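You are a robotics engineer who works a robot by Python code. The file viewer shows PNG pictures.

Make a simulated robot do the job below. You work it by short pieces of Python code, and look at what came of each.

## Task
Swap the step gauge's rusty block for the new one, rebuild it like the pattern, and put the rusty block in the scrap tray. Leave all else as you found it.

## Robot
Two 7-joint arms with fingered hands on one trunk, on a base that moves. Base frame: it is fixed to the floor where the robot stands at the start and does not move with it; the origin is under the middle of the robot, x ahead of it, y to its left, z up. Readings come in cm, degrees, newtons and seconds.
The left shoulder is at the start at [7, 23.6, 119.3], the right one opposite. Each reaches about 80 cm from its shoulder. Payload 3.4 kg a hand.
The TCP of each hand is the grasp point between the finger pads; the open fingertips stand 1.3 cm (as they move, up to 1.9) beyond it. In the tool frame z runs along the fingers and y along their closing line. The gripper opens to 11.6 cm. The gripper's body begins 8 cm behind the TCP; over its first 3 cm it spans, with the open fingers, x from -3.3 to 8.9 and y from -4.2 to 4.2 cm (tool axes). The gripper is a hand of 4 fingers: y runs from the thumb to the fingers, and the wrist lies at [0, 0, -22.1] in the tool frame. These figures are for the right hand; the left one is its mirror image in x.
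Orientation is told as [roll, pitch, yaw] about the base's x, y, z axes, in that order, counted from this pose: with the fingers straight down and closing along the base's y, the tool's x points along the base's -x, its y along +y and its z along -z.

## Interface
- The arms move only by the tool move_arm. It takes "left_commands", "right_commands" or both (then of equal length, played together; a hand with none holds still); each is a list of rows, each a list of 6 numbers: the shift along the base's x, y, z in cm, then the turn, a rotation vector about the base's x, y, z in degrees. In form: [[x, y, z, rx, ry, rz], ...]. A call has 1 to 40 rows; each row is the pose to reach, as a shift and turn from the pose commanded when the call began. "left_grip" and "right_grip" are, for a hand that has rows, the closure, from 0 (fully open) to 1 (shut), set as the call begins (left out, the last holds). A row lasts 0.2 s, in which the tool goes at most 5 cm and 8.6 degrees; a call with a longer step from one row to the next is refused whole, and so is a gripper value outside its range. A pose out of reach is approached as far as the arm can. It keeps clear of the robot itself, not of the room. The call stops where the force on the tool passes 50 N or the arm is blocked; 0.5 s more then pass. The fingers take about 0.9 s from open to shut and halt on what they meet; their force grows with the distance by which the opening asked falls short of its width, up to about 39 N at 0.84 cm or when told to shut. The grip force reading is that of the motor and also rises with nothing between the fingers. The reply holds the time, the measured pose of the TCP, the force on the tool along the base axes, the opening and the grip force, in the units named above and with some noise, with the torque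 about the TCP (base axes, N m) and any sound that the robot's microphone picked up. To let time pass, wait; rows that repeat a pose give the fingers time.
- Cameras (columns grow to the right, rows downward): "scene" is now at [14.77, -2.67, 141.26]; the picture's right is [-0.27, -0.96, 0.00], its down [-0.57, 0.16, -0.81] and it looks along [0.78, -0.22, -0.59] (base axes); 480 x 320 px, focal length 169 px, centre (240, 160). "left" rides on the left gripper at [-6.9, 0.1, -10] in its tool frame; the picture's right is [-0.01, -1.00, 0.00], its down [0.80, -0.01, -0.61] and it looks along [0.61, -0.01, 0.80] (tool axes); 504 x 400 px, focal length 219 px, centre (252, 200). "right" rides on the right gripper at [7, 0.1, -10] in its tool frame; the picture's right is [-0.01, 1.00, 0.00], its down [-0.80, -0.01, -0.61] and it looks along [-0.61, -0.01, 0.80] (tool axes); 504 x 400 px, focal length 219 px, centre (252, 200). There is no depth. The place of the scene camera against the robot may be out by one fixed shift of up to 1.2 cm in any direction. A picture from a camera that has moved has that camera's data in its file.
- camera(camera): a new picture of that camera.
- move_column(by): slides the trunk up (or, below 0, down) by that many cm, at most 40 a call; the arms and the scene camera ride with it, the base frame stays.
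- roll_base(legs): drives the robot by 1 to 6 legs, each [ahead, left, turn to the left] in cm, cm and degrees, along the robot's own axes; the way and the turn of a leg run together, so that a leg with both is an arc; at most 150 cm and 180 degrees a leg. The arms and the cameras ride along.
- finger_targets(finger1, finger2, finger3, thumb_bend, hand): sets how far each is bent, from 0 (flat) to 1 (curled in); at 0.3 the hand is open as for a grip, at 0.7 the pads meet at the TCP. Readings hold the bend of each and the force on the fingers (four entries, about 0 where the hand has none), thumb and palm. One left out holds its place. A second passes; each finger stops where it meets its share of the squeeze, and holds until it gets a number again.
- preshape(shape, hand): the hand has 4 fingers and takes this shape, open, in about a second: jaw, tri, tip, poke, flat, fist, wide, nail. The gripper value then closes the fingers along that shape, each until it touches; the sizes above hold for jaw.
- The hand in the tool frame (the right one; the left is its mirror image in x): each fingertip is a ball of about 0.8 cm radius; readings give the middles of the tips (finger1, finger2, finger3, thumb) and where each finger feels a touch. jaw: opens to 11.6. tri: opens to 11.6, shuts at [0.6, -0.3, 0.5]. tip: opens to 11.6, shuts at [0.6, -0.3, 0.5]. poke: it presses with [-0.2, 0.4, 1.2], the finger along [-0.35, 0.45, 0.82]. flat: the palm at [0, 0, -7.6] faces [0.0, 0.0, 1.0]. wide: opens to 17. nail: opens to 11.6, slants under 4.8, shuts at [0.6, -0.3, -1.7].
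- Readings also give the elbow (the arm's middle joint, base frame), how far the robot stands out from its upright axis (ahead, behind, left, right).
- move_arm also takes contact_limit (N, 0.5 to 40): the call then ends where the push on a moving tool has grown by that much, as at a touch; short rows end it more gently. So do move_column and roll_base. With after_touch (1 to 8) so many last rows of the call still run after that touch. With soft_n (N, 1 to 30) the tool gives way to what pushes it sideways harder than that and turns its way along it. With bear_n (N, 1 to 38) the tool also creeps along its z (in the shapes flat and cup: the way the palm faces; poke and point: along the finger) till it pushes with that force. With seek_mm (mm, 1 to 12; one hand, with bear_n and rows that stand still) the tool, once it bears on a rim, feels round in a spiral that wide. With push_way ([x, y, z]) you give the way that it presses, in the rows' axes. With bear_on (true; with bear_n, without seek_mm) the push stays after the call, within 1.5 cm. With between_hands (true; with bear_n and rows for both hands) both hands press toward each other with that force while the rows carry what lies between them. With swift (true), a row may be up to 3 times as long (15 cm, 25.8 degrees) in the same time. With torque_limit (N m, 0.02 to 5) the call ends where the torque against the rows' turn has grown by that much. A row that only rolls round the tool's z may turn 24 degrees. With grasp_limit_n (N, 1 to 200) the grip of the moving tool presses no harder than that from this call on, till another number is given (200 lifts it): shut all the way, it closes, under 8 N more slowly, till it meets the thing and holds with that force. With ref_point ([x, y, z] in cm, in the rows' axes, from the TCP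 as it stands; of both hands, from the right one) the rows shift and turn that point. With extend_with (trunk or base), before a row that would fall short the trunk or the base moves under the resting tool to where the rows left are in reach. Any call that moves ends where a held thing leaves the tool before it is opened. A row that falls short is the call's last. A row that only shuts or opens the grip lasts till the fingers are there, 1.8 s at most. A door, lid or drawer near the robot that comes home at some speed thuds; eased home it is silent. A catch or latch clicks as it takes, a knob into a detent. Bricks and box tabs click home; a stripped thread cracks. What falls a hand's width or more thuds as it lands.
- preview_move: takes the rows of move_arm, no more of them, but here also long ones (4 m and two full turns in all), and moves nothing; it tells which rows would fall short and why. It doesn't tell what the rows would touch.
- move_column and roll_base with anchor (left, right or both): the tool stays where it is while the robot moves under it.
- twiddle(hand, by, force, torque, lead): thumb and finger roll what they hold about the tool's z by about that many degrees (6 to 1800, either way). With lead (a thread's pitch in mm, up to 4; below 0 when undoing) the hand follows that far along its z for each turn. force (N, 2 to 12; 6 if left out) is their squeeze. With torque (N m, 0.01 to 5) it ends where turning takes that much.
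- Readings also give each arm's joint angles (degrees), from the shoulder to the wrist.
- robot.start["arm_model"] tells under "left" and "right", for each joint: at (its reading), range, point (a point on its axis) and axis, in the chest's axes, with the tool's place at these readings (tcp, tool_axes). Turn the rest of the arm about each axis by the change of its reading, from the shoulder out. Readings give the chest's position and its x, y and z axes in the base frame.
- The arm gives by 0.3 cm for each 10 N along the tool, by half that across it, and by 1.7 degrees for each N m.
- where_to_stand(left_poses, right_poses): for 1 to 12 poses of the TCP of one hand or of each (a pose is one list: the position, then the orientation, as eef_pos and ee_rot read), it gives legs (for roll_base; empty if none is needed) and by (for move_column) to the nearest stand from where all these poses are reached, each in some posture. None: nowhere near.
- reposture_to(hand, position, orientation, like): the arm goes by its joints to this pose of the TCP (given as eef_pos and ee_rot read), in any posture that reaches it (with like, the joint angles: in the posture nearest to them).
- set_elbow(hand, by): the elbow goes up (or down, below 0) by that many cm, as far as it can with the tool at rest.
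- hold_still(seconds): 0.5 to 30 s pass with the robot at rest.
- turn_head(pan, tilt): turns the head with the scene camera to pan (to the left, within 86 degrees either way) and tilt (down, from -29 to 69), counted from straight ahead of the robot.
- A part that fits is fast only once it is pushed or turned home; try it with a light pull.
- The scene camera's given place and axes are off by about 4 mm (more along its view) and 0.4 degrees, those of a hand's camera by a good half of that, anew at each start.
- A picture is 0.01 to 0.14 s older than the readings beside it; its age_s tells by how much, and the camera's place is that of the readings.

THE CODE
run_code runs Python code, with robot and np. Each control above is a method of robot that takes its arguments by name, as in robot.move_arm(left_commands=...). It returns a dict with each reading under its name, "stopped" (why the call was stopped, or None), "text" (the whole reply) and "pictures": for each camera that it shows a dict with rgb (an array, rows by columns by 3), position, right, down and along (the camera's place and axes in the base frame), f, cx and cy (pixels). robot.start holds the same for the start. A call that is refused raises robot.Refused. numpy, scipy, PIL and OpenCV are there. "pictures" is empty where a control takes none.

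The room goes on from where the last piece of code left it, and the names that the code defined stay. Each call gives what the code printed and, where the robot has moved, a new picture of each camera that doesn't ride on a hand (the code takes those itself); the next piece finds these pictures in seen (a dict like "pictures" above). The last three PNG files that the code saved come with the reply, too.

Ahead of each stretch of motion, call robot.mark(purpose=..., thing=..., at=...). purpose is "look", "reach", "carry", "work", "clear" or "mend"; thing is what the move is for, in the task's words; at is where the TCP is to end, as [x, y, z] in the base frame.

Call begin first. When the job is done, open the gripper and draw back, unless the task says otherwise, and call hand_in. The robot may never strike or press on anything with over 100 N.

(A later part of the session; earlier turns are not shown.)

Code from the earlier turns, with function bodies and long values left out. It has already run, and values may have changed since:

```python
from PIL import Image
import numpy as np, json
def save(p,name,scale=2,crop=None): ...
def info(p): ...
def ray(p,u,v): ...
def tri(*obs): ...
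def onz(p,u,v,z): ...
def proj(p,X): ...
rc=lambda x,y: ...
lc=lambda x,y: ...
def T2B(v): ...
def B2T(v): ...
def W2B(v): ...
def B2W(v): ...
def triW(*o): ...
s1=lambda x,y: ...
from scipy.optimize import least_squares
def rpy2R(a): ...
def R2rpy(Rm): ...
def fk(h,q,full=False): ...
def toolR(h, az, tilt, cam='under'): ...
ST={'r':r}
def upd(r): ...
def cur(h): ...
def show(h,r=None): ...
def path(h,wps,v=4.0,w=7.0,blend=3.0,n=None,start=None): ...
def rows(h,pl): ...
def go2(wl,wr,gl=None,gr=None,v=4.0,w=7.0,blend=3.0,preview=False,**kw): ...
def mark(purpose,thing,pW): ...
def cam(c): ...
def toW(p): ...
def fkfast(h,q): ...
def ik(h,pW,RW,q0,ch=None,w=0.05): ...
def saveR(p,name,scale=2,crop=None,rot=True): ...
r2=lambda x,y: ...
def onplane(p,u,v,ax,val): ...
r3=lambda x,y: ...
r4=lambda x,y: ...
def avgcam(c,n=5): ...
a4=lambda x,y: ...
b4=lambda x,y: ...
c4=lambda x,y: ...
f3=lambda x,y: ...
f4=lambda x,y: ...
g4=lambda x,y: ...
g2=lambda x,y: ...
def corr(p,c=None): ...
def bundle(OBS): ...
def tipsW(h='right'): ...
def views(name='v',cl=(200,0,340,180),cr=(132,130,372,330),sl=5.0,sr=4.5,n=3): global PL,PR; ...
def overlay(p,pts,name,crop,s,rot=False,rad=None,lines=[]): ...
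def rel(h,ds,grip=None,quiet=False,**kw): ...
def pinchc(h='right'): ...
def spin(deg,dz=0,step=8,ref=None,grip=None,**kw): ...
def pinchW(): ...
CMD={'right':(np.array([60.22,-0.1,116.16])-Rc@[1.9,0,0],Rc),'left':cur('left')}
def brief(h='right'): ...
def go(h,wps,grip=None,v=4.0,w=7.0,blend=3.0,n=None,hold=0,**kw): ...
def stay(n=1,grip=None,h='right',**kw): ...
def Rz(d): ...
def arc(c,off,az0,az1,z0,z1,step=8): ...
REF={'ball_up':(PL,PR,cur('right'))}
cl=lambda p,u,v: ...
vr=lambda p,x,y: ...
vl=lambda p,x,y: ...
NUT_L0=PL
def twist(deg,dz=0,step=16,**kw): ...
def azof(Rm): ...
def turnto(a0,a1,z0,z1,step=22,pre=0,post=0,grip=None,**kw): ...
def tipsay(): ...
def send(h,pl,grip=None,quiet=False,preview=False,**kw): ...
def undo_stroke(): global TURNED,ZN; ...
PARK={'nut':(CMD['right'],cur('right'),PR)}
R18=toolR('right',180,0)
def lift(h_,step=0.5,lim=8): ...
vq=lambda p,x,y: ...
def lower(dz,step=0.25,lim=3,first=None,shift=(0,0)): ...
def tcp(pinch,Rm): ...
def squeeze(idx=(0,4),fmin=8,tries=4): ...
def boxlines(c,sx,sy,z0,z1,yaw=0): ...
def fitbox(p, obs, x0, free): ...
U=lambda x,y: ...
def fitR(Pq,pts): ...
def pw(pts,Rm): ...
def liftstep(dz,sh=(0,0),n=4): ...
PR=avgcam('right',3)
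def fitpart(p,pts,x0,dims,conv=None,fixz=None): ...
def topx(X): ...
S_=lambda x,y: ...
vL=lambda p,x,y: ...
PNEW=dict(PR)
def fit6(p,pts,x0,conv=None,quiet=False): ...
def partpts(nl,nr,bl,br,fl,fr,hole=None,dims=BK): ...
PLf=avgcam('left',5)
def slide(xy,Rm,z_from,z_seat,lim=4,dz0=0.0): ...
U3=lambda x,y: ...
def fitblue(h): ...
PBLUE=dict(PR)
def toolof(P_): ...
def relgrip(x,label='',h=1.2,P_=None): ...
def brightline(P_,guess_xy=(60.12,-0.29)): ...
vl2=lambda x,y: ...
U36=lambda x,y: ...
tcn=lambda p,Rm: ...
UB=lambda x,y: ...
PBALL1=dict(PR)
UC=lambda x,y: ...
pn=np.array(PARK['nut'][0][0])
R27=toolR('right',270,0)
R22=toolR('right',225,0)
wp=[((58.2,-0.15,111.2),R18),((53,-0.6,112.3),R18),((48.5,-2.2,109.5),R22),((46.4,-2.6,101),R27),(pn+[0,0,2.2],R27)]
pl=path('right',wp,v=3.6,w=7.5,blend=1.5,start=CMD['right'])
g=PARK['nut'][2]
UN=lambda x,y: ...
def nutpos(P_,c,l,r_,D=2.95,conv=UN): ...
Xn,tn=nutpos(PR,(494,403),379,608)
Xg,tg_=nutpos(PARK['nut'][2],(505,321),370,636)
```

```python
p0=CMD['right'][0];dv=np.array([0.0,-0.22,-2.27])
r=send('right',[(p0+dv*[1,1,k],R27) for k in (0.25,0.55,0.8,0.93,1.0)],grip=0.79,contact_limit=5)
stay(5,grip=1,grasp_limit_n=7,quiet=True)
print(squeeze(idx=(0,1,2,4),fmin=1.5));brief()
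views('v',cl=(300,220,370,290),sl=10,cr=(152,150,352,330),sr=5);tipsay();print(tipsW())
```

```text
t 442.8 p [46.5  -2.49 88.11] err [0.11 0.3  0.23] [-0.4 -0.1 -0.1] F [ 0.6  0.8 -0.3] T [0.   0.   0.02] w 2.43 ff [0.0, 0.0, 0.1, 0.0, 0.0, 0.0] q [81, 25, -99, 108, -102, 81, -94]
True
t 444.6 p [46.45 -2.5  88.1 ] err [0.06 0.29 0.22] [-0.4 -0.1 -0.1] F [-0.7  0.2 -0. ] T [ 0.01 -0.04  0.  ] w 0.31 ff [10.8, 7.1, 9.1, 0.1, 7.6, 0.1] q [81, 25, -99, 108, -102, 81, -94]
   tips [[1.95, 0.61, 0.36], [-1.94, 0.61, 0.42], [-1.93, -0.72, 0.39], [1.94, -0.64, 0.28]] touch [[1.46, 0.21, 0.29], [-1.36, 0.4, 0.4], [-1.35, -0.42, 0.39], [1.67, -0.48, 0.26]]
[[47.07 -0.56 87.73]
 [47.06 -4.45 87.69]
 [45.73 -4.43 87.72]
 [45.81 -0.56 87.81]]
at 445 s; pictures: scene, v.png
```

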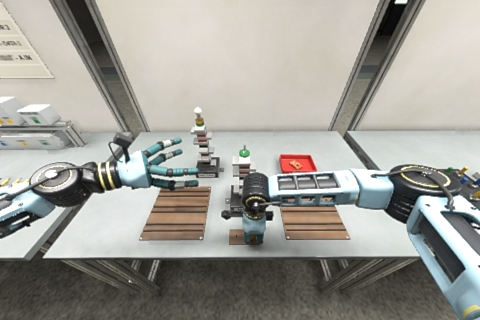

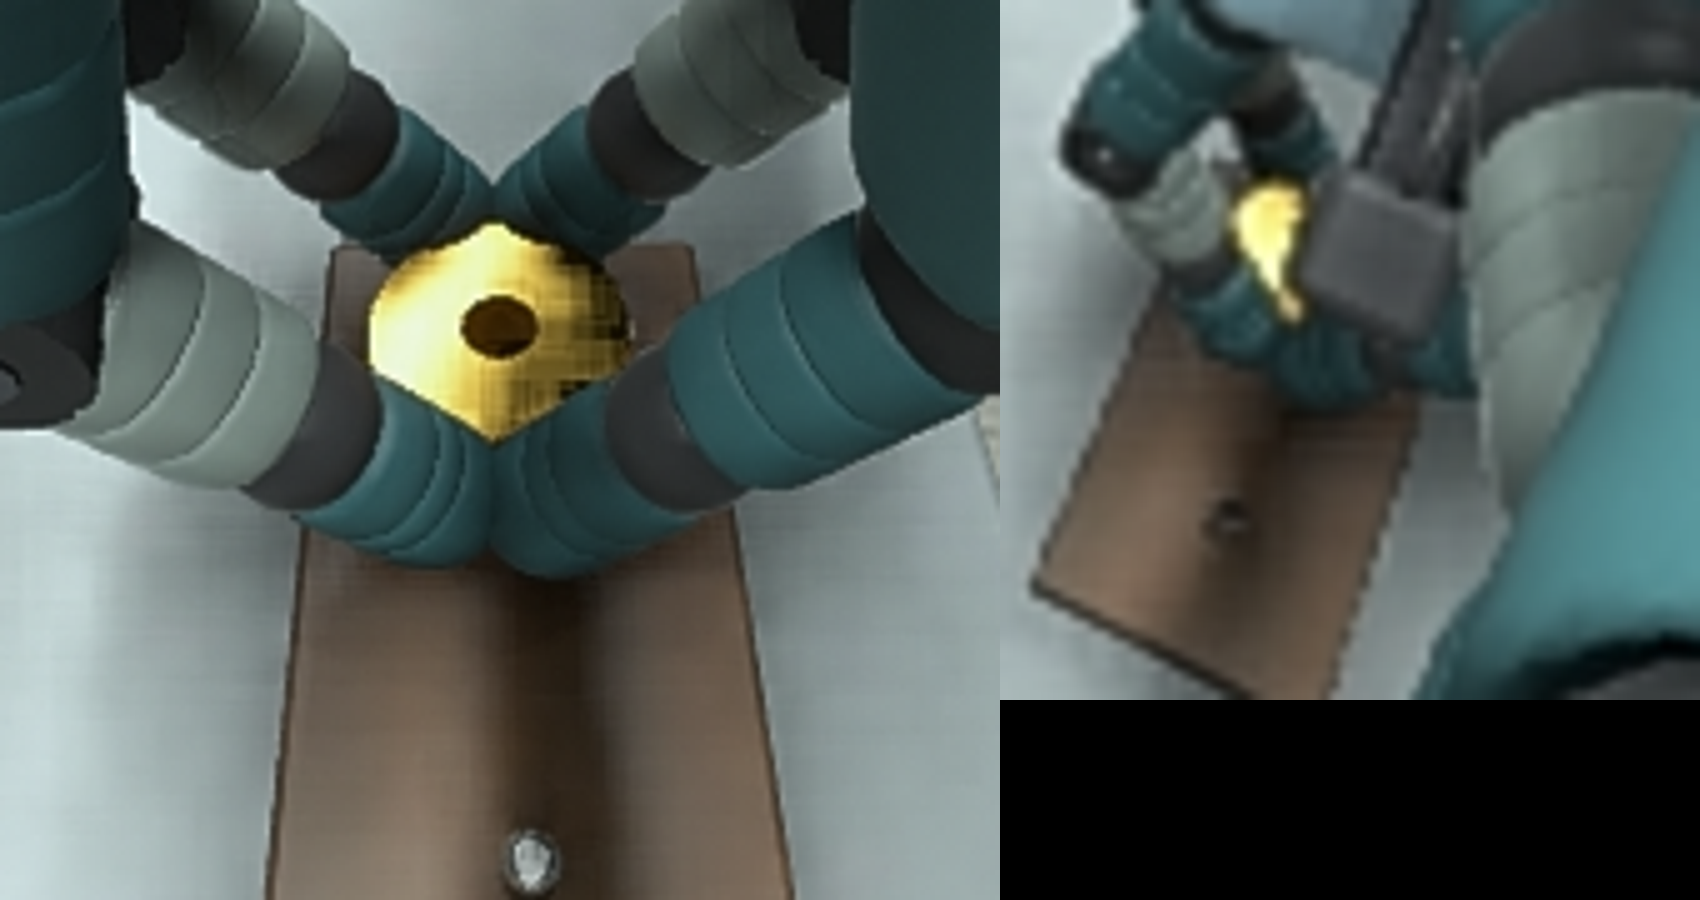

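```python
R30=toolR('right',300,0);R28=toolR('right',285,0)
p0=CMD['right'][0]
tg=np.array([60.12,-0.15,115.5])
mark('carry','brass nut',(tg[0],tg[1],112.8))
wp=[(p0+[0,0,4],R27),((48,-2.2,108),R28),((53.5,-1,116),R30),(tg,R30)]
if go('right',wp,v=2.7,blend=2.5,preview=True):
    go('right',wp,v=2.7,blend=2.5,hold=2)
    views('v',cr=(152,150,352,400),sr=3.6);tipsay()
print([type(a) for a in REF['nut_up']],[np.round(a[0],2) if isinstance(a,tuple) else '' for a in REF['nut_up']])
```

```text
every row is in reach
t 448.5 p [6.0240e+01 9.0000e-02 1.1563e+02] err [0.12 0.24 0.13] [-0.2 -0.3 -0.3] F [ 1.1 -0.  -0.6] T [-0.    0.01 -0.02] w 0.26 ff [10.9, 7.7, 9.8, 0.1, 7.6, 0.0] q [109, 5, -86, 58, -77, 105, -154]
   tips [[1.95, 0.61, 0.36], [-1.94, 0.61, 0.42], [-1.93, -0.72, 0.39], [1.94, -0.64, 0.28]] touch [[1.42, 0.25, 0.33], [-1.3, 0.41, 0.35], [-1.44, -0.42, 0.37], [1.56, -0.36, 0.3]]
[<class 'dict'>, <class 'dict'>, <class 'tuple'>] ['', '', array([ 6.0050e+01, -2.0000e-02,  1.1336e+02])]
at 448 s; pictures: scene, v.png
```

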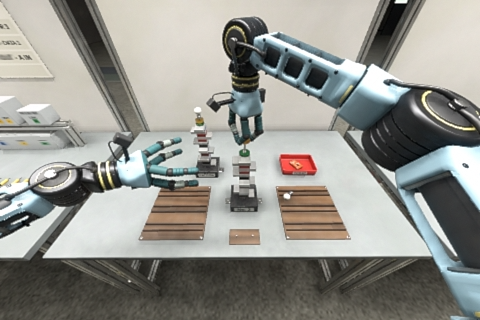

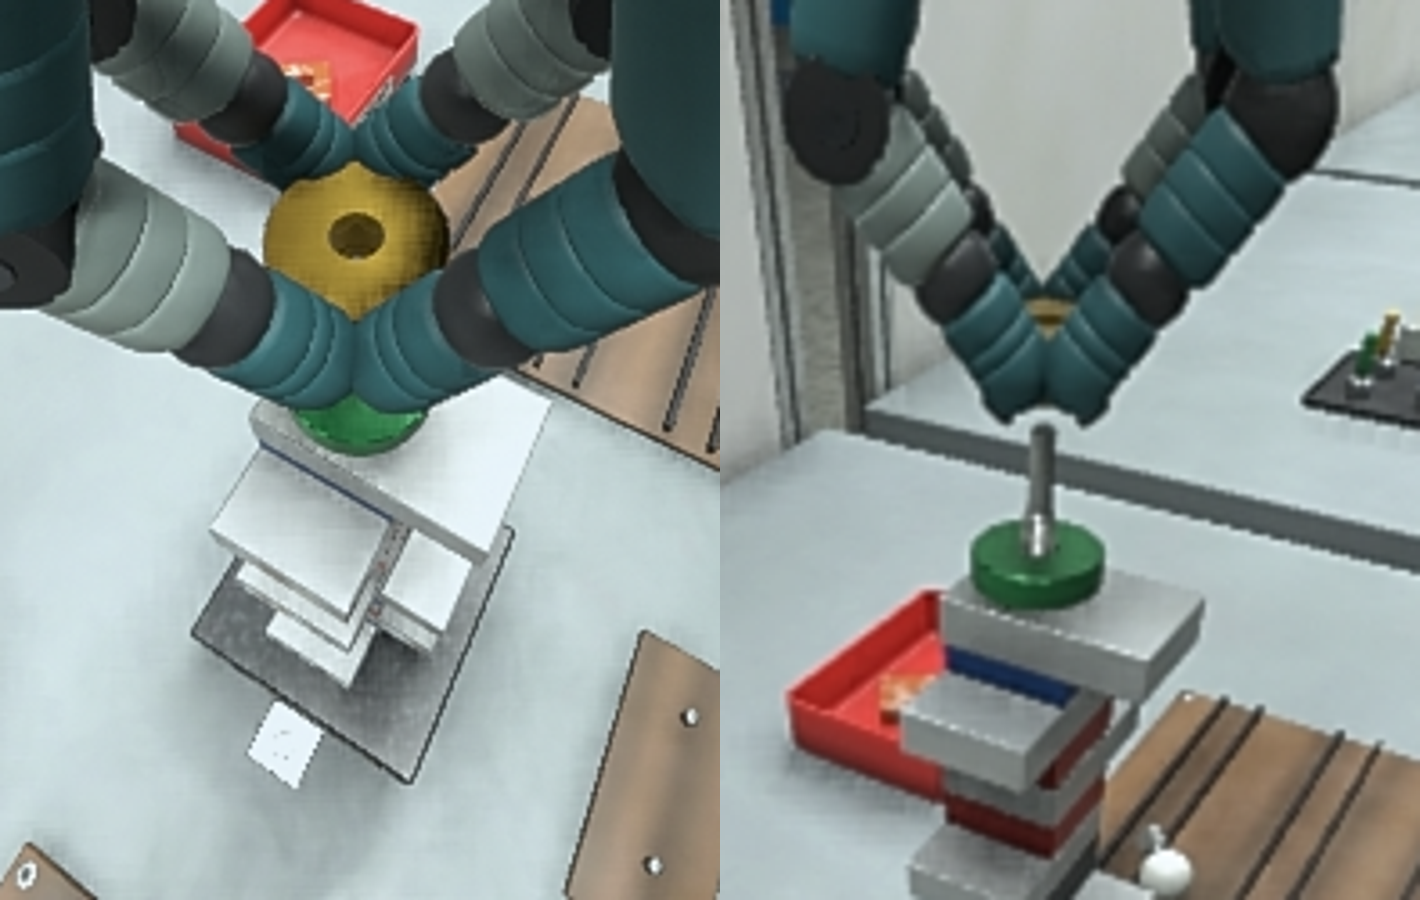

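```python
UD=lambda x,y:(504-(152+x/3.6),400-(150+y/3.6))
def fitstack(P_,pts,conv):
    q=corr(P_)
    f=lambda x:np.concatenate([proj(q,x[:3]+Rz(x[3])@np.array(X))-conv(*uv) for X,uv in pts])
    s=least_squares(f,[60.1,0,110,0]);print('stack',np.round(s.x,2),np.round(s.fun,1));return s.x
xs=fitstack(PR,[((-3.69,1.69,0),(486,555)),((-3.69,-1.69,0),(551,402)),((1.69,1.69,0),(251,409)),((1.69,3.69,-2),(210,528)),((-1.69,3.69,-2),(352,616))],UD)
q=corr(PR);o,d=ray(q,*UD(357,235));dep=2.95*q['f']/((450-263)/3.6);X=o+d*dep/(d@q['along']);p,Rm=toolof(PR);print('nut top',X,'tool',Rm.T@(X-p),'tcp',p)
print('left cam: pin top',proj(corr(PL),[xs[0],xs[1],113.7])*5-[1000-720,0],'nut',proj(corr(PL),X)*5-[1000-720,0])
```

```text
stack [ 6.0260e+01 -6.0000e-02  1.0985e+02 -6.0000e-01] [-0.7  0.9 -0.7  0.  -0.5 -1.5 -0.   0.1  1.9  0.3]
nut top [ 6.03855143e+01 -6.54292050e-02  1.15548305e+02] tool [-0.086132   -0.03315076  0.04870097] tcp [6.03714178e+01 2.60386545e-02 1.15596503e+02]
left cam: pin top [1046.06689273  416.49016217] nut [1045.6920223   318.95728424]
at 448 s; pictures: none, as the robot has not moved
```

```python
p0=CMD['right'][0];xy=p0[:2]+[-0.03,0.0]
r=send('right',[(np.array([xy[0],xy[1],z]),R30) for z in (115.2,114.9,114.6,114.2,113.8,113.4,113.15,112.95,112.75,112.55,112.35)],contact_limit=2.5)
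views('v',cr=(182,150,322,290),sr=6.5);tipsay()
```

```text
t 451.6 p [ 60.23   0.12 112.91] err [0.14 0.27 0.  ] [-0.2 -0.3 -0.3] F [-1.5 -0.6 -0.1] T [ 0.02 -0.   -0.03] w 0.23 ff [10.9, 8.0, 10.7, 0.0, 8.0, 0.0] q [106, 7, -87, 63, -78, 102, -152]
  >> stopped in row 11 (right hand): the force on the tool changed by as much as was asked; the commanded pose now lies on the row's line, as far along as the tool got []
   tips [[1.95, 0.61, 0.36], [-1.94, 0.61, 0.42], [-1.93, -0.72, 0.39], [1.94, -0.64, 0.28]] touch [[1.5, 0.34, 0.27], [-1.48, 0.35, 0.37], [-1.48, -0.4, 0.41], [1.63, -0.36, 0.37]]
at 452 s; pictures: scene, v.png
```

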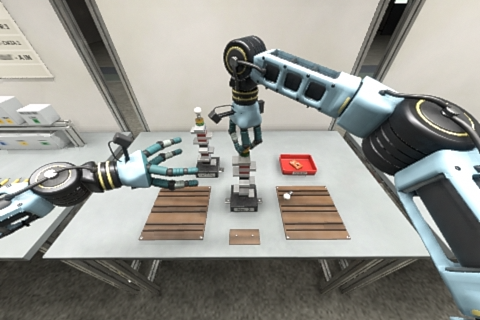

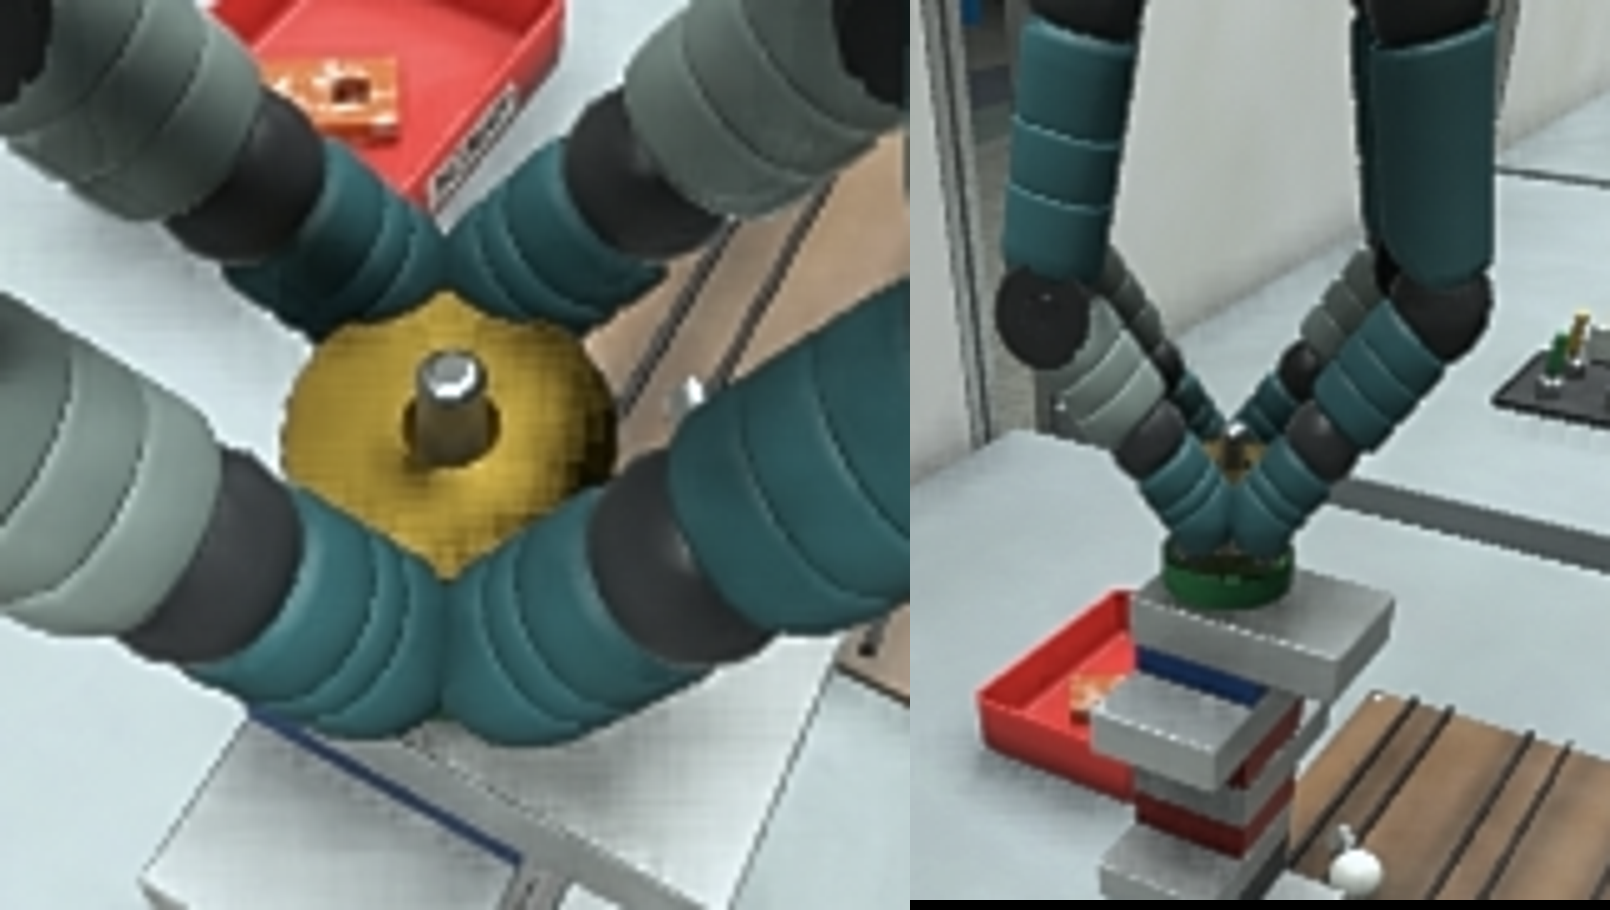

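```python
PX,PY=60.06,-0.16
mark('work','brass nut',(PX,PY,112.2))
ZN=CMD['right'][0][2]-0.1
r=turnto(300,-20,ZN,ZN-0.12,step=20,torque_limit=0.3);ZN-=0.12
views('v',cr=(182,150,322,290),sr=6.5);tipsay()
```

```text
t 455.3 p [6.0170e+01 1.1000e-01 1.1247e+02] err [ 0.11  0.27 -0.22] [-0.2 -0.2 -0.3] F [-0.2  0.   1.5] T [ 0.01 -0.03  0.07] w 0.19 ff [11.8, 8.4, 14.7, 0.0, 6.0, 0.0] q [121, 4, -111, 63, -55, 89, 163]
   tips [[1.87, 0.53, 0.37], [-1.94, 0.61, 0.42], [-1.86, -0.54, 0.31], [1.89, -0.56, 0.37]] touch [[1.43, 0.24, 0.32], [-1.48, 0.31, 0.32], [-1.55, -0.39, 0.22], [1.47, -0.43, 0.35]]
at 455 s; pictures: scene, v.png
```

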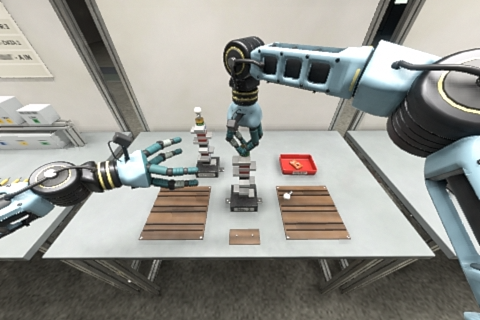

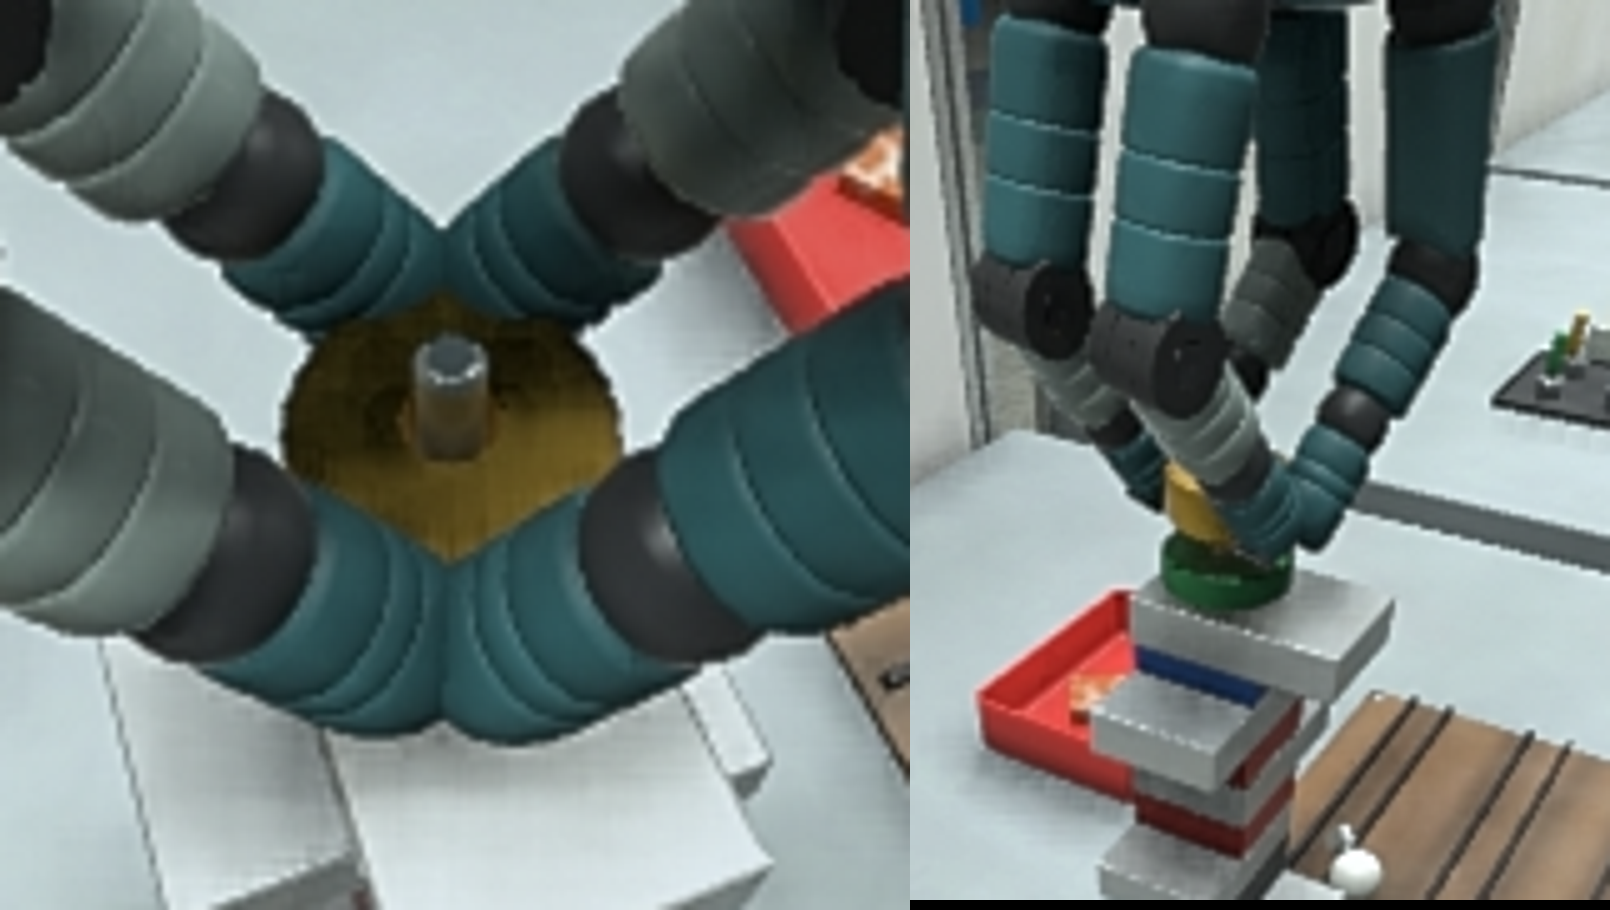

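```python
def do_stroke(dz=0.125,lim=0.25,g=7):
    global ZN
    stay(1,grip=0.80,quiet=True)
    turnto(-20,300,ZN+0.03,ZN+0.03,step=23,quiet=True)
    stay(5,grip=1,grasp_limit_n=g,quiet=True);squeeze(idx=(0,1,2,4),fmin=1.5,tries=2)
    r=turnto(300,-20,ZN+0.03,ZN-dz+0.03,step=20,torque_limit=lim);ZN-=dz
    return r
ims=[]
for k in range(2):
    r=do_stroke()
    views('v',cr=(212,180,292,250),sr=7,cl=(235,75,300,135),sl=8);ims.append(Image.open('v.png').copy())
    if r['stopped']: break
im=Image.new('RGB',(ims[0].width,ims[0].height*len(ims)))
for i,a in enumerate(ims): im.paste(a,(0,i*a.height))
im.save('v.png')
```

```text
t 466.7 p [6.0210e+01 7.0000e-02 1.1257e+02] err [ 0.15  0.23 -0.03] [-0.2  0.1 -0.7] F [ 1.4 -3.4 -1.2] T [-0.02  0.    0.04] w 0.03 ff [9.1, 7.1, 8.7, 0.0, 11.1, 0.1] q [120, 4, -111, 63, -55, 89, 163]
t 477.2 p [6.023e+01 1.000e-01 1.123e+02] err [ 0.17  0.26 -0.17] [ 0.3 -0.1 -0.4] F [ 2.  -0.5  0.4] T [0.01 0.   0.03] w 0.0 ff [8.5, 7.2, 7.4, 0.0, 7.7, 0.1] q [121, 5, -111, 64, -55, 89, 163]
at 477 s; pictures: scene, v.png
```

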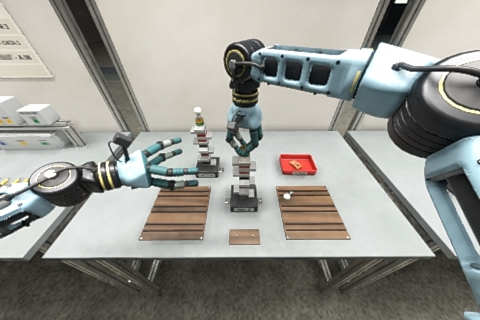

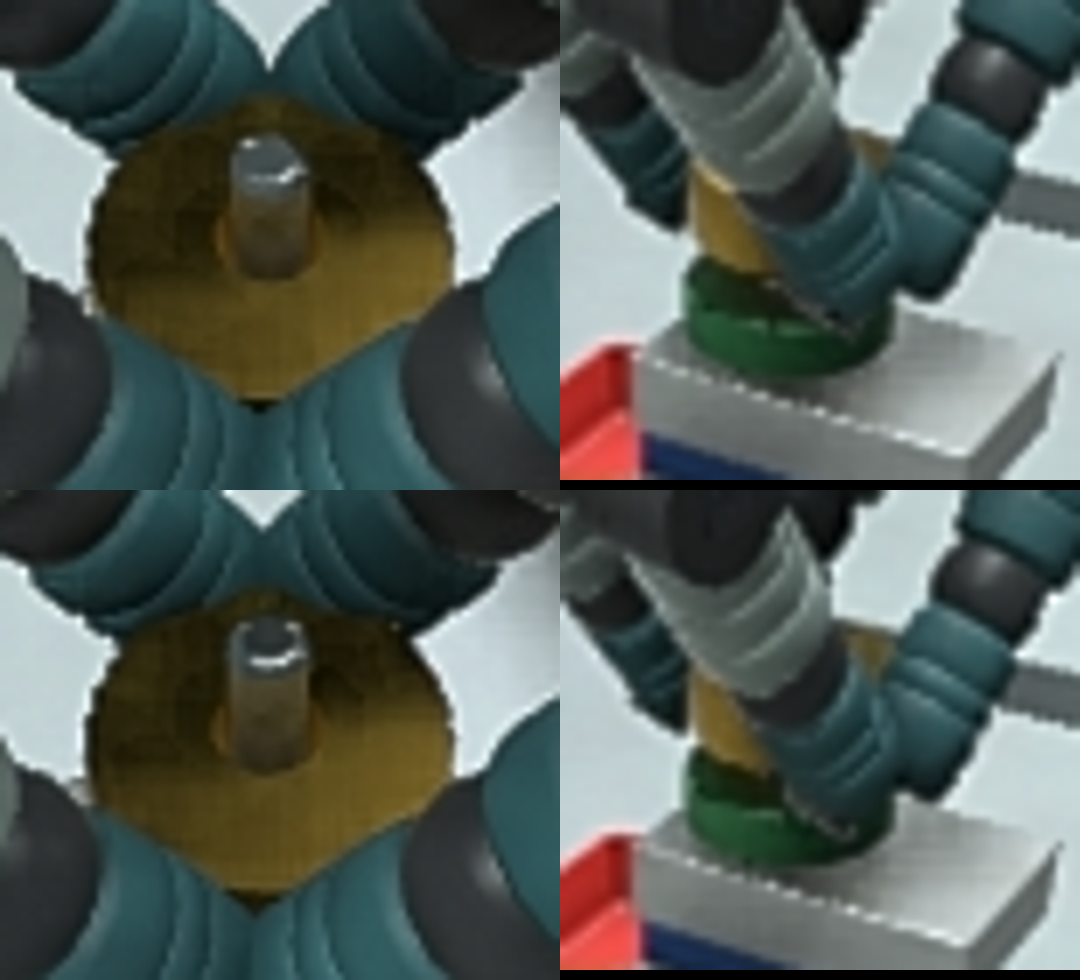

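```python
ims=[]
for k in range(2):
    r=do_stroke(dz=0.12,lim=0.22,g=9)
    views('v',cr=(212,180,292,250),sr=7,cl=(235,75,300,135),sl=8);ims.append(Image.open('v.png').copy())
    if r['stopped']: break
im=Image.new('RGB',(ims[0].width,ims[0].height*len(ims)))
for i,a in enumerate(ims): im.paste(a,(0,i*a.height))
im.save('v.png');print(azof(CMD['right'][1]),ZN)
```

```text
t 488.6 p [6.025e+01 6.000e-02 1.121e+02] err [ 0.19  0.22 -0.25] [-0.1 -0.3 -0.3] F [ 1.2  0.4 -0.1] T [0.03 0.04 0.04] w 0.0 ff [0.1, 10.1, 7.8, 0.1, 14.7, 0.0] q [120, 5, -111, 64, -56, 89, 164]
t 498.3 p [6.0020e+01 8.0000e-02 1.1215e+02] err [0. 0. 0.] [0. 0. 0.] F [-3.6  0.2  0. ] T [-0.06  0.07 -0.11] w 0.03 ff [13.8, 0.0, 19.3, 0.1, 15.1, 0.1] q [114, 6, -101, 63, -65, 94, 76]
  >> stopped in row 13 (right hand): the torque grew by the amount asked; the commanded pose is now the measured one []
69.9 112.19999999999999
at 498 s; pictures: scene, v.png
```

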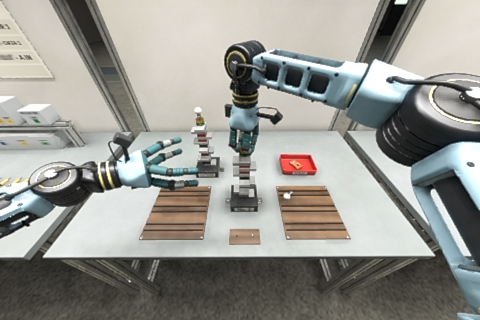

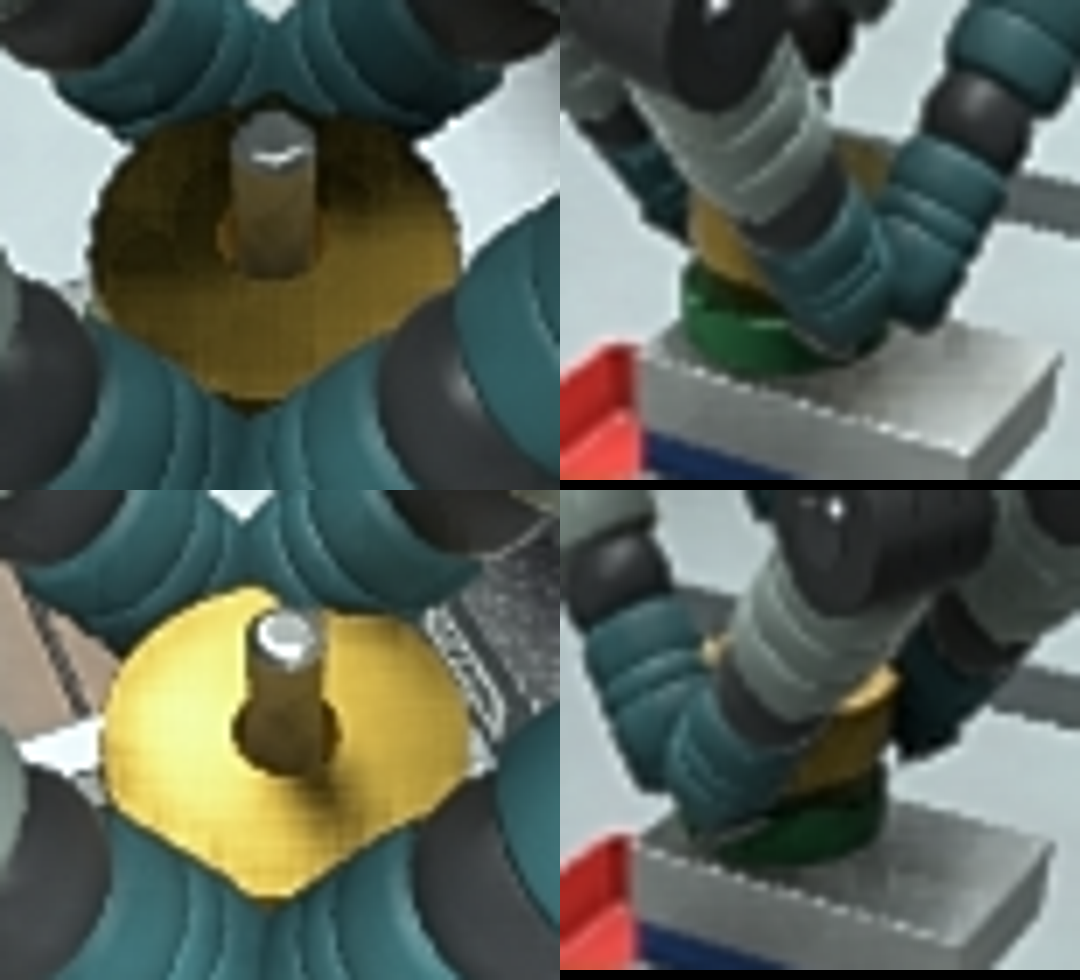

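```python
a0=azof(CMD['right'][1])
PX,PY=60.0,-0.12
r=turnto(a0,a0-40,112.2,112.2,step=4,torque_limit=0.42)
print(azof(CMD['right'][1]));print(r['text'][-700:])
views('v',cr=(212,180,292,250),sr=7,cl=(235,75,300,135),sl=8)
```

```text
t 500.8 p [6.0100e+01 6.0000e-02 1.1214e+02] err [0. 0. 0.] [0. 0. 0.] F [-0.1  2.7 -0.3] T [ 0.02 -0.09  0.29] w 0.03 ff [43.1, 0.0, 48.3, 0.0, 0.1, 0.0] q [116, 6, -103, 64, -63, 92, 107]
  >> stopped in row 10 (right hand): the torque grew by the amount asked; the commanded pose is now the measured one []
38.5
.96, 0.2, 0.28], [-1.88, 0.69, 0.6], [-1.92, 0.04, 0.12], [2.04, -0.39, 0.3]]
right_touch: [[1.54, 0.06, 0.25], -, [-1.38, -0.29, 0.43], -]
right_joint angles: [115.8, 6.4, -103.4, 64.0, -63.1, 92.4, 107.0]
right_elbow: [45.61, -20.55, 131.9]
right joints allow a turn about the tool's z of: [70.0, -280.0]
trunk travel left (down, up): [-71.0, 23.0]
robot x, y, heading: [23.64, 12.65, -19.3]
stands out: [56.9, 26.3, 57.8, 30.8]
chest position: [23.91, 12.47, 120.35]
chest axes: [[0.9431, -0.3326, -0.0024], [0.3326, 0.9431, -0.0018], [0.0029, 0.0009, 1.0]]
head pan, tilt: [0.0, 41.9]
stopped in row 10 (right hand): the torque grew by the amount asked; the commanded pose is now the measured one
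at 501 s; pictures: scene, v.png
```

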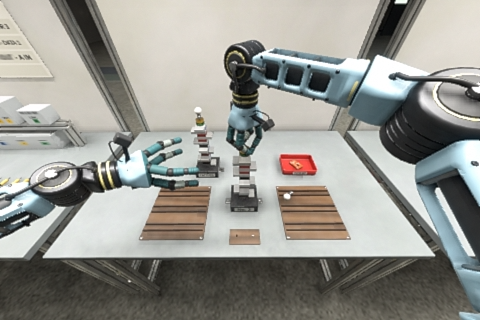

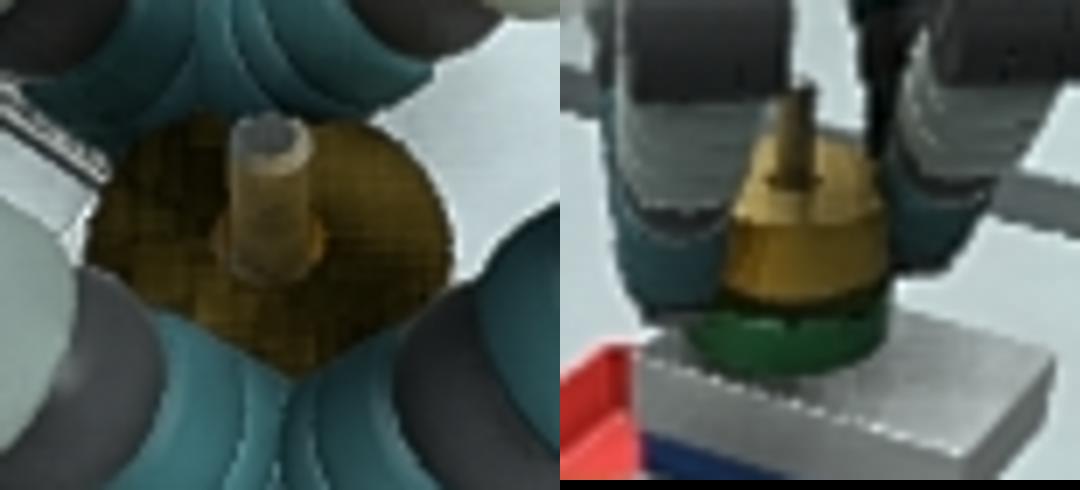

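```python
def ballmodel(C,az,el,a0=1.42,a1=2.9,rs=0.65):
    s=np.array([np.cos(np.radians(az))*np.cos(np.radians(el)),np.sin(np.radians(az))*np.cos(np.radians(el)),np.sin(np.radians(el))])
    e1=np.cross(s,[0.01,0,1]) if abs(s[2])<0.9 else np.cross(s,[1,0,0]);e1/=np.linalg.norm(e1);e2=np.cross(s,e1)
    circ=lambda a:[np.array(C)+a*s+rs*(e1*np.cos(t)+e2*np.sin(t)) for t in np.linspace(0,2*np.pi,30)]
    return [(C,1.2)],[circ(a0),circ(a1)]
C0=np.array([60.95,-16.4,87.82])
def showball(Ps,C,az,el,name,half=28,s=9):
    ims=[]
    for P_ in Ps:
        u=proj(corr(P_),np.array(C)+[0.6,-0.6,0]);rot=P_['h']=='right'
        if rot:u=np.array([504,400])-u
        hh=half if rot else half//2;cr=(int(u[0])-hh,int(u[1])-hh,int(u[0])+hh,int(u[1])+hh)
        pts,ln=ballmodel(C,az,el);ims.append((overlay(P_,pts,None,cr,s*half/hh,rot=rot,lines=ln),cr))
    w=ims[0][0].width;im=Image.new('RGB',(w*len(ims),w))
    for i,(a,cr) in enumerate(ims): im.paste(a,(i*w,0));print(cr)
    im.save(name)
showball([PNEW,PBALL1,PBLUE,PL],C0,-42,6,'b.png',half=32,s=7)
print(type(NUT_L0))
```

```text
(210, 209, 274, 273)
(184, 151, 248, 215)
(466, 221, 530, 285)
(271, 157, 303, 189)
<class 'dict'>
at 501 s; pictures: b.png
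```

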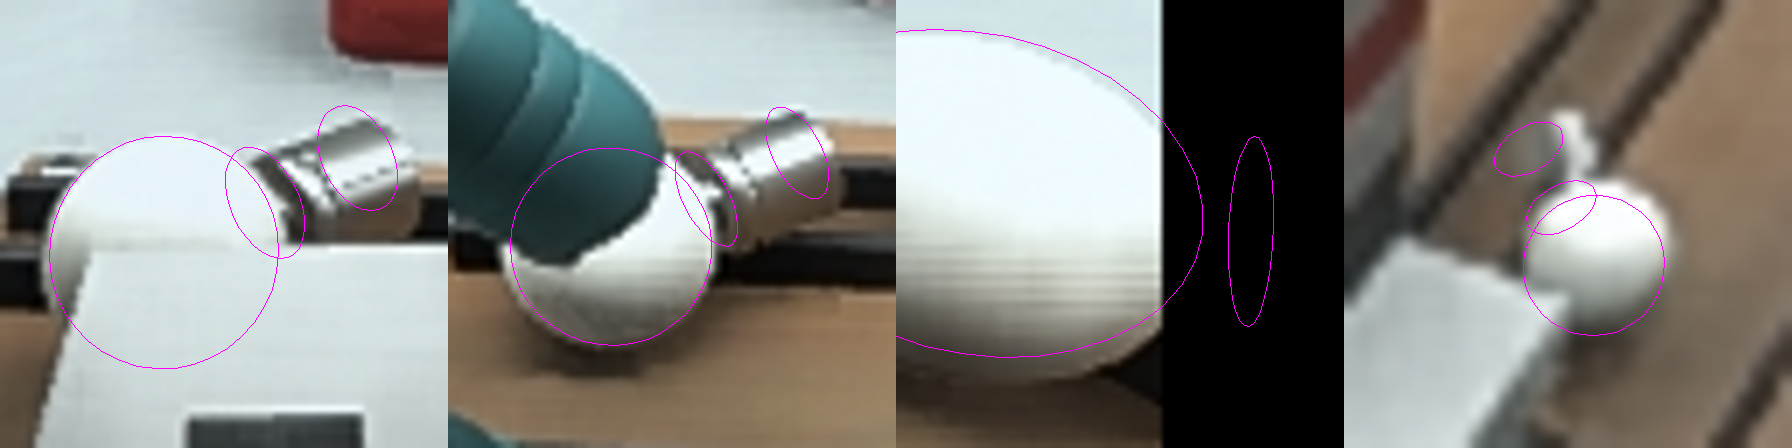

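```python
POF=np.array([-1.9,0,0.42]);tcf=lambda p,Rm:np.array(p,float)-Rm@POF
RK=toolR('right',134,-55)
SP=np.array([62.45,-17.95,88.1])
p0,Rc0=CMD['right']
wA=[(np.array([60.0,-0.6,115.2]),toolR('right',50,0)),(np.array([60.5,-7,115]),toolR('right',90,-8)),(tcf((62.3,-16.5,102),toolR('right',130,-38)),toolR('right',130,-38)),(tcf(SP+[0,0,7],RK),RK),(tcf(SP+[0,0,3.0],RK),RK)]
RP=toolR('right',90,42)
wB=[(tcf(SP,RK),RK),(tcf(SP+[0,0,4],RK),RK),(tcf((61.5,-15,104),toolR('right',120,-8)),toolR('right',120,-8)),(tcf((60.2,-7.5,116),RP),RP),(tcf((60.1,-0.3,115.5),RP),RP),(tcf((60.1,-0.3,113.5),RP),RP)]
print(go('right',wA+wB,v=8,w=16,preview=True))
q=ST['r']['right_joint angles']
for p_,R_ in path('right',wA+wB,v=8,w=16,start=CMD['right']):
    q,e,el=ik('right',p_,R_,q);print(np.round(p_,1),'wrist',np.round(p_+R_@[0,0,-22.1],1),q,e,el)
```

```text
every row is in reach
True
[ 60.   -0.4 114. ] wrist [ 60.   -0.3 136.1] [118, 5, -104, 59, -61, 95, 97] 0.01 [40, -23, 132]
[ 60.1  -2.3 115.1] wrist [ 60.3  -1.5 137.2] [119, 5, -105, 59, -60, 98, 80] 0.01 [39, -23, 133]
[ 60.3  -4.6 115.1] wrist [ 60.6  -2.7 137.1] [120, 7, -107, 60, -61, 99, 65] 0.01 [39, -24, 133]
[ 60.6  -7.  114.7] wrist [ 60.4  -3.7 136.5] [121, 9, -109, 64, -63, 99, 50] 0.01 [39, -25, 133]
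[ 61.3 -10.  111.7] wrist [ 59.2  -4.  132.8] [120, 13, -111, 73, -72, 97, 42] 0.01 [39, -27, 133]
[ 62.  -13.1 108.2] wrist [ 57.4  -4.7 128.1] [118, 17, -113, 84, -84, 94, 36] 0.01 [39, -29, 132]
[ 62.8 -16.3 104.8] wrist [ 55.2  -6.2 123. ] [115, 22, -115, 94, -98, 91, 32] 0.01 [40, -31, 130]
[ 63. -18. 100.] wrist [ 52.2  -6.  115.1] [110, 22, -121, 101, -115, 91, 38] 0.01 [40, -31, 128]
[ 63.  -18.5  93.6] wrist [ 50.4  -5.5 106.3] [101, 17, -127, 99, -127, 92, 46] 0.01 [42, -29, 123]
[ 63.  -18.4  93.2] wrist [ 50.6  -5.6 106.3] [100, 18, -126, 99, -127, 92, 46] 0.01 [42, -30, 123]
[ 62.8 -17.9  97. ] wrist [ 53.1  -7.  113.6] [105, 24, -118, 99, -115, 89, 38] 0.01 [41, -32, 125]
[ 62.6 -17.4 100.3] wrist [ 56.4  -9.4 119.9] [107, 28, -111, 94, -100, 88, 30] 0.0 [40, -34, 126]
[ 62.5 -16.8 103.5] wrist [ 59.7 -12.7 125.1] [109, 30, -107, 86, -86, 89, 22] 0.0 [39, -35, 127]
[ 62.  -15.4 106.4] wrist [ 61.4 -15.7 128.5] [109, 33, -103, 81, -74, 89, 21] 0.01 [39, -36, 127]
[ 61.5 -13.5 109.1] wrist [ 61.8 -18.6 130.5] [108, 36, -98, 79, -66, 87, 26] 0.01 [38, -37, 127]
[ 60.9 -11.6 111.7] wrist [ 61.5 -21.3 131.5] [105, 40, -92, 80, -59, 84, 32] 0.0 [37, -39, 126]
[ 60.4  -9.6 114.3] wrist [ 60.6 -23.3 131.6] [100, 44, -84, 84, -55, 78, 39] 0.0 [36, -40, 124]
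[ 60.1  -3.9 114.5] wrist [ 60.1 -18.7 130.9] [97, 39, -81, 85, -57, 73, 46] 0.0 [38, -38, 123]
[ 60.1  -2.  112.5] wrist [ 60.1 -16.8 129. ] [94, 37, -81, 86, -60, 70, 48] 0.0 [39, -37, 122]
at 501 s; pictures: scene
```

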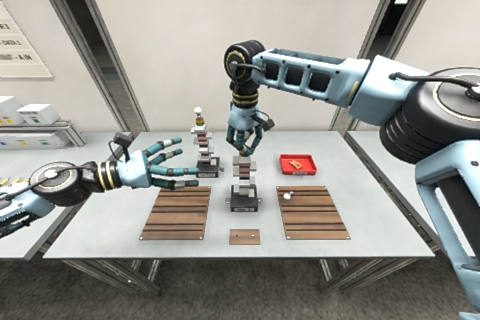

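```python
RK=toolR('right',140,-58)
mark('clear','brass nut',(60.0,-0.6,115.2))
stay(2,grip=0.68,quiet=True);tipsay()
mark('mend','ball (fallen onto the board)',tcf(SP,RK))
wA=[(np.array([60.0,-0.6,115.4]),toolR('right',45,0)),(np.array([60.0,-8,115]),toolR('right',85,-5)),(tcf((61.0,-21,102),toolR('right',135,-35)),toolR('right',135,-35)),(tcf(SP+[-1,-2,7],RK),RK),(tcf(SP+[0,0,3.0],RK),RK)]
pl=path('right',wA,v=3.6,w=7.5,blend=2.0,start=CMD['right'])
ws=np.array([p_+R_@[0,0,-22.1] for p_,R_ in pl]);dd=np.hypot(np.maximum(56.4-ws[:,0],0),np.maximum(-1.7-ws[:,1],0));dd=np.hypot(dd,np.maximum(ws[:,2]-112,0));print(len(pl),dd.round(1))
if dd.min()>8 and send('right',pl,preview=True):
    send('right',pl+[pl[-1]])
    views('v',cl=(235,30,335,200),sl=5.3,cr=(152,110,352,310),sr=4.5);tipsay();print(tipsW())
```

```text
tips [[1.88, 2.68, 0.42], [-1.92, 2.57, 0.49], [-1.88, -2.79, 0.45], [1.94, -2.67, 0.52]] touch None
21 [23.9 25.4 25.4 25.3 25.3 25.3 25.3 24.4 23.  21.4 19.9 18.4 17.1 16.
 15.3 14.2 11.9 10.8 10.8  9.8  9.1]
every row is in reach
t 506.7 p [ 63.09 -18.4   92.83] err [ 0.14 -0.03 -0.1 ] [ 0.1 -0.1 -0.2] F [-0.4 -0.1 -0.1] T [-0.   -0.02  0.03] w 3.8 ff [0.0, 0.0, 0.0, 0.0, 0.1, 0.1] q [101, 18, -131, 104, -134, 91, 49]
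   tips [[1.85, 2.72, 0.53], [-1.92, 2.57, 0.49], [-1.97, -2.68, 0.38], [1.94, -2.67, 0.52]] touch None
[[ 62.42 -21.4   94.11]
 [ 60.97 -19.97  90.94]
 [ 64.27 -15.89  90.96]
 [ 65.93 -17.32  94.2 ]]
at 507 s; pictures: scene, v.png
```

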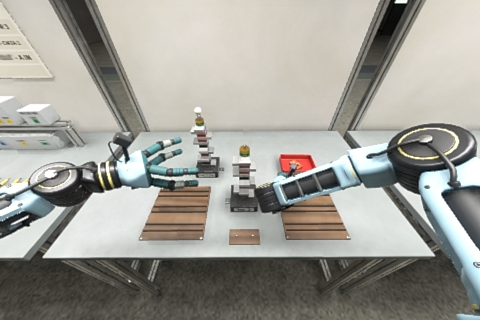

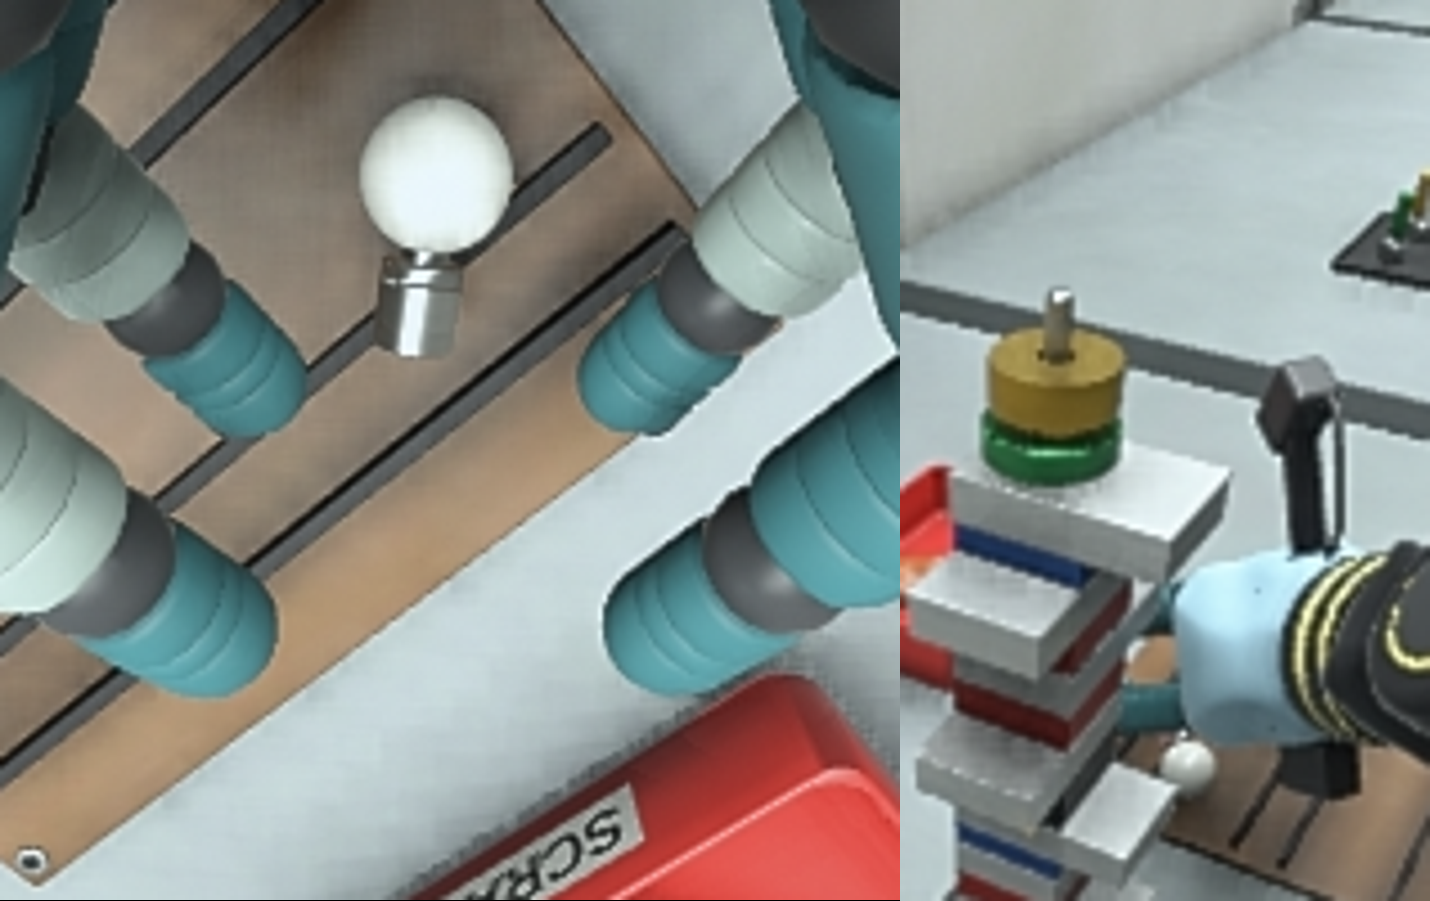

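```python
PTOP=dict(PR)
UE=lambda x,y:(504-(152+x/4.5),400-(110+y/4.5))
q=corr(PTOP)
Cb=onplane(q,*UE(436,175),2,87.87);print('ball',Cb,'r',78/4.5/q['f']*((Cb-q['position'])@q['along']))
for z in (88.0,88.2):
    a=onplane(q,*UE(423,261),2,z);b=onplane(q,*UE(415,351),2,z+0.1);print(z,a,b,np.degrees(np.arctan2(*(b-Cb)[[1,0]])),np.linalg.norm(a-Cb),np.linalg.norm(b-Cb))
print('sleeve dia',np.linalg.norm(onplane(q,*UE(378,305),2,88.1)-onplane(q,*UE(460,313),2,88.1)))
print('rails',[onplane(q,*UE(*uv),2,87.35) for uv in [(320,375),(335,385),(200,467),(211,480),(480,388),(491,402),(600,122),(612,140)]])
def ballmodel(C,az,el,a0=1.42,a1=2.92,rs=0.65):
    s=np.array([np.cos(np.radians(az))*np.cos(np.radians(el)),np.sin(np.radians(az))*np.cos(np.radians(el)),np.sin(np.radians(el))])
    e1=np.cross(s,[0.01,0,1]) if abs(s[2])<0.9 else np.cross(s,[1,0,0]);e1/=np.linalg.norm(e1);e2=np.cross(s,e1)
    circ=lambda a:[np.array(C)+a*s+rs*(e1*np.cos(t)+e2*np.sin(t)) for t in np.linspace(0,2*np.pi,30)]
    return [(C,1.26)],[circ(a0),circ(a1)]
showball([PTOP,PNEW,PBALL1,PLf if 'h' in PLf else PL],Cb,-47,5,'b.png',half=32,s=7)
```

```text
ball [ 60.39 -16.37  87.87] r 1.2658527071526608
88.0 [ 61.3  -17.44  88.  ] [ 62.37 -18.54  88.1 ] -47.62134975659085 1.4106381534610473 2.9465573132046785
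88.2 [ 61.27 -17.41  88.2 ] [ 62.32 -18.5   88.3 ] -47.82017247244848 1.4017489076150556 2.906320698064821
sleeve dia 1.3793114224133718
rails [array([ 61.76, -20.3 ,  87.35]), array([ 62.08, -20.23,  87.35]), array([ 61.63, -23.22,  87.35]), array([ 61.95, -23.26,  87.35]), array([ 63.83, -18.28,  87.35]), array([ 64.17, -18.3 ,  87.35]), array([ 61.55, -13.8 ,  87.35]), array([ 61.91, -13.82,  87.35])]
(216, 128, 280, 192)
(209, 212, 273, 276)
(182, 153, 246, 217)
(273, 158, 305, 190)
at 507 s; pictures: b.png
```

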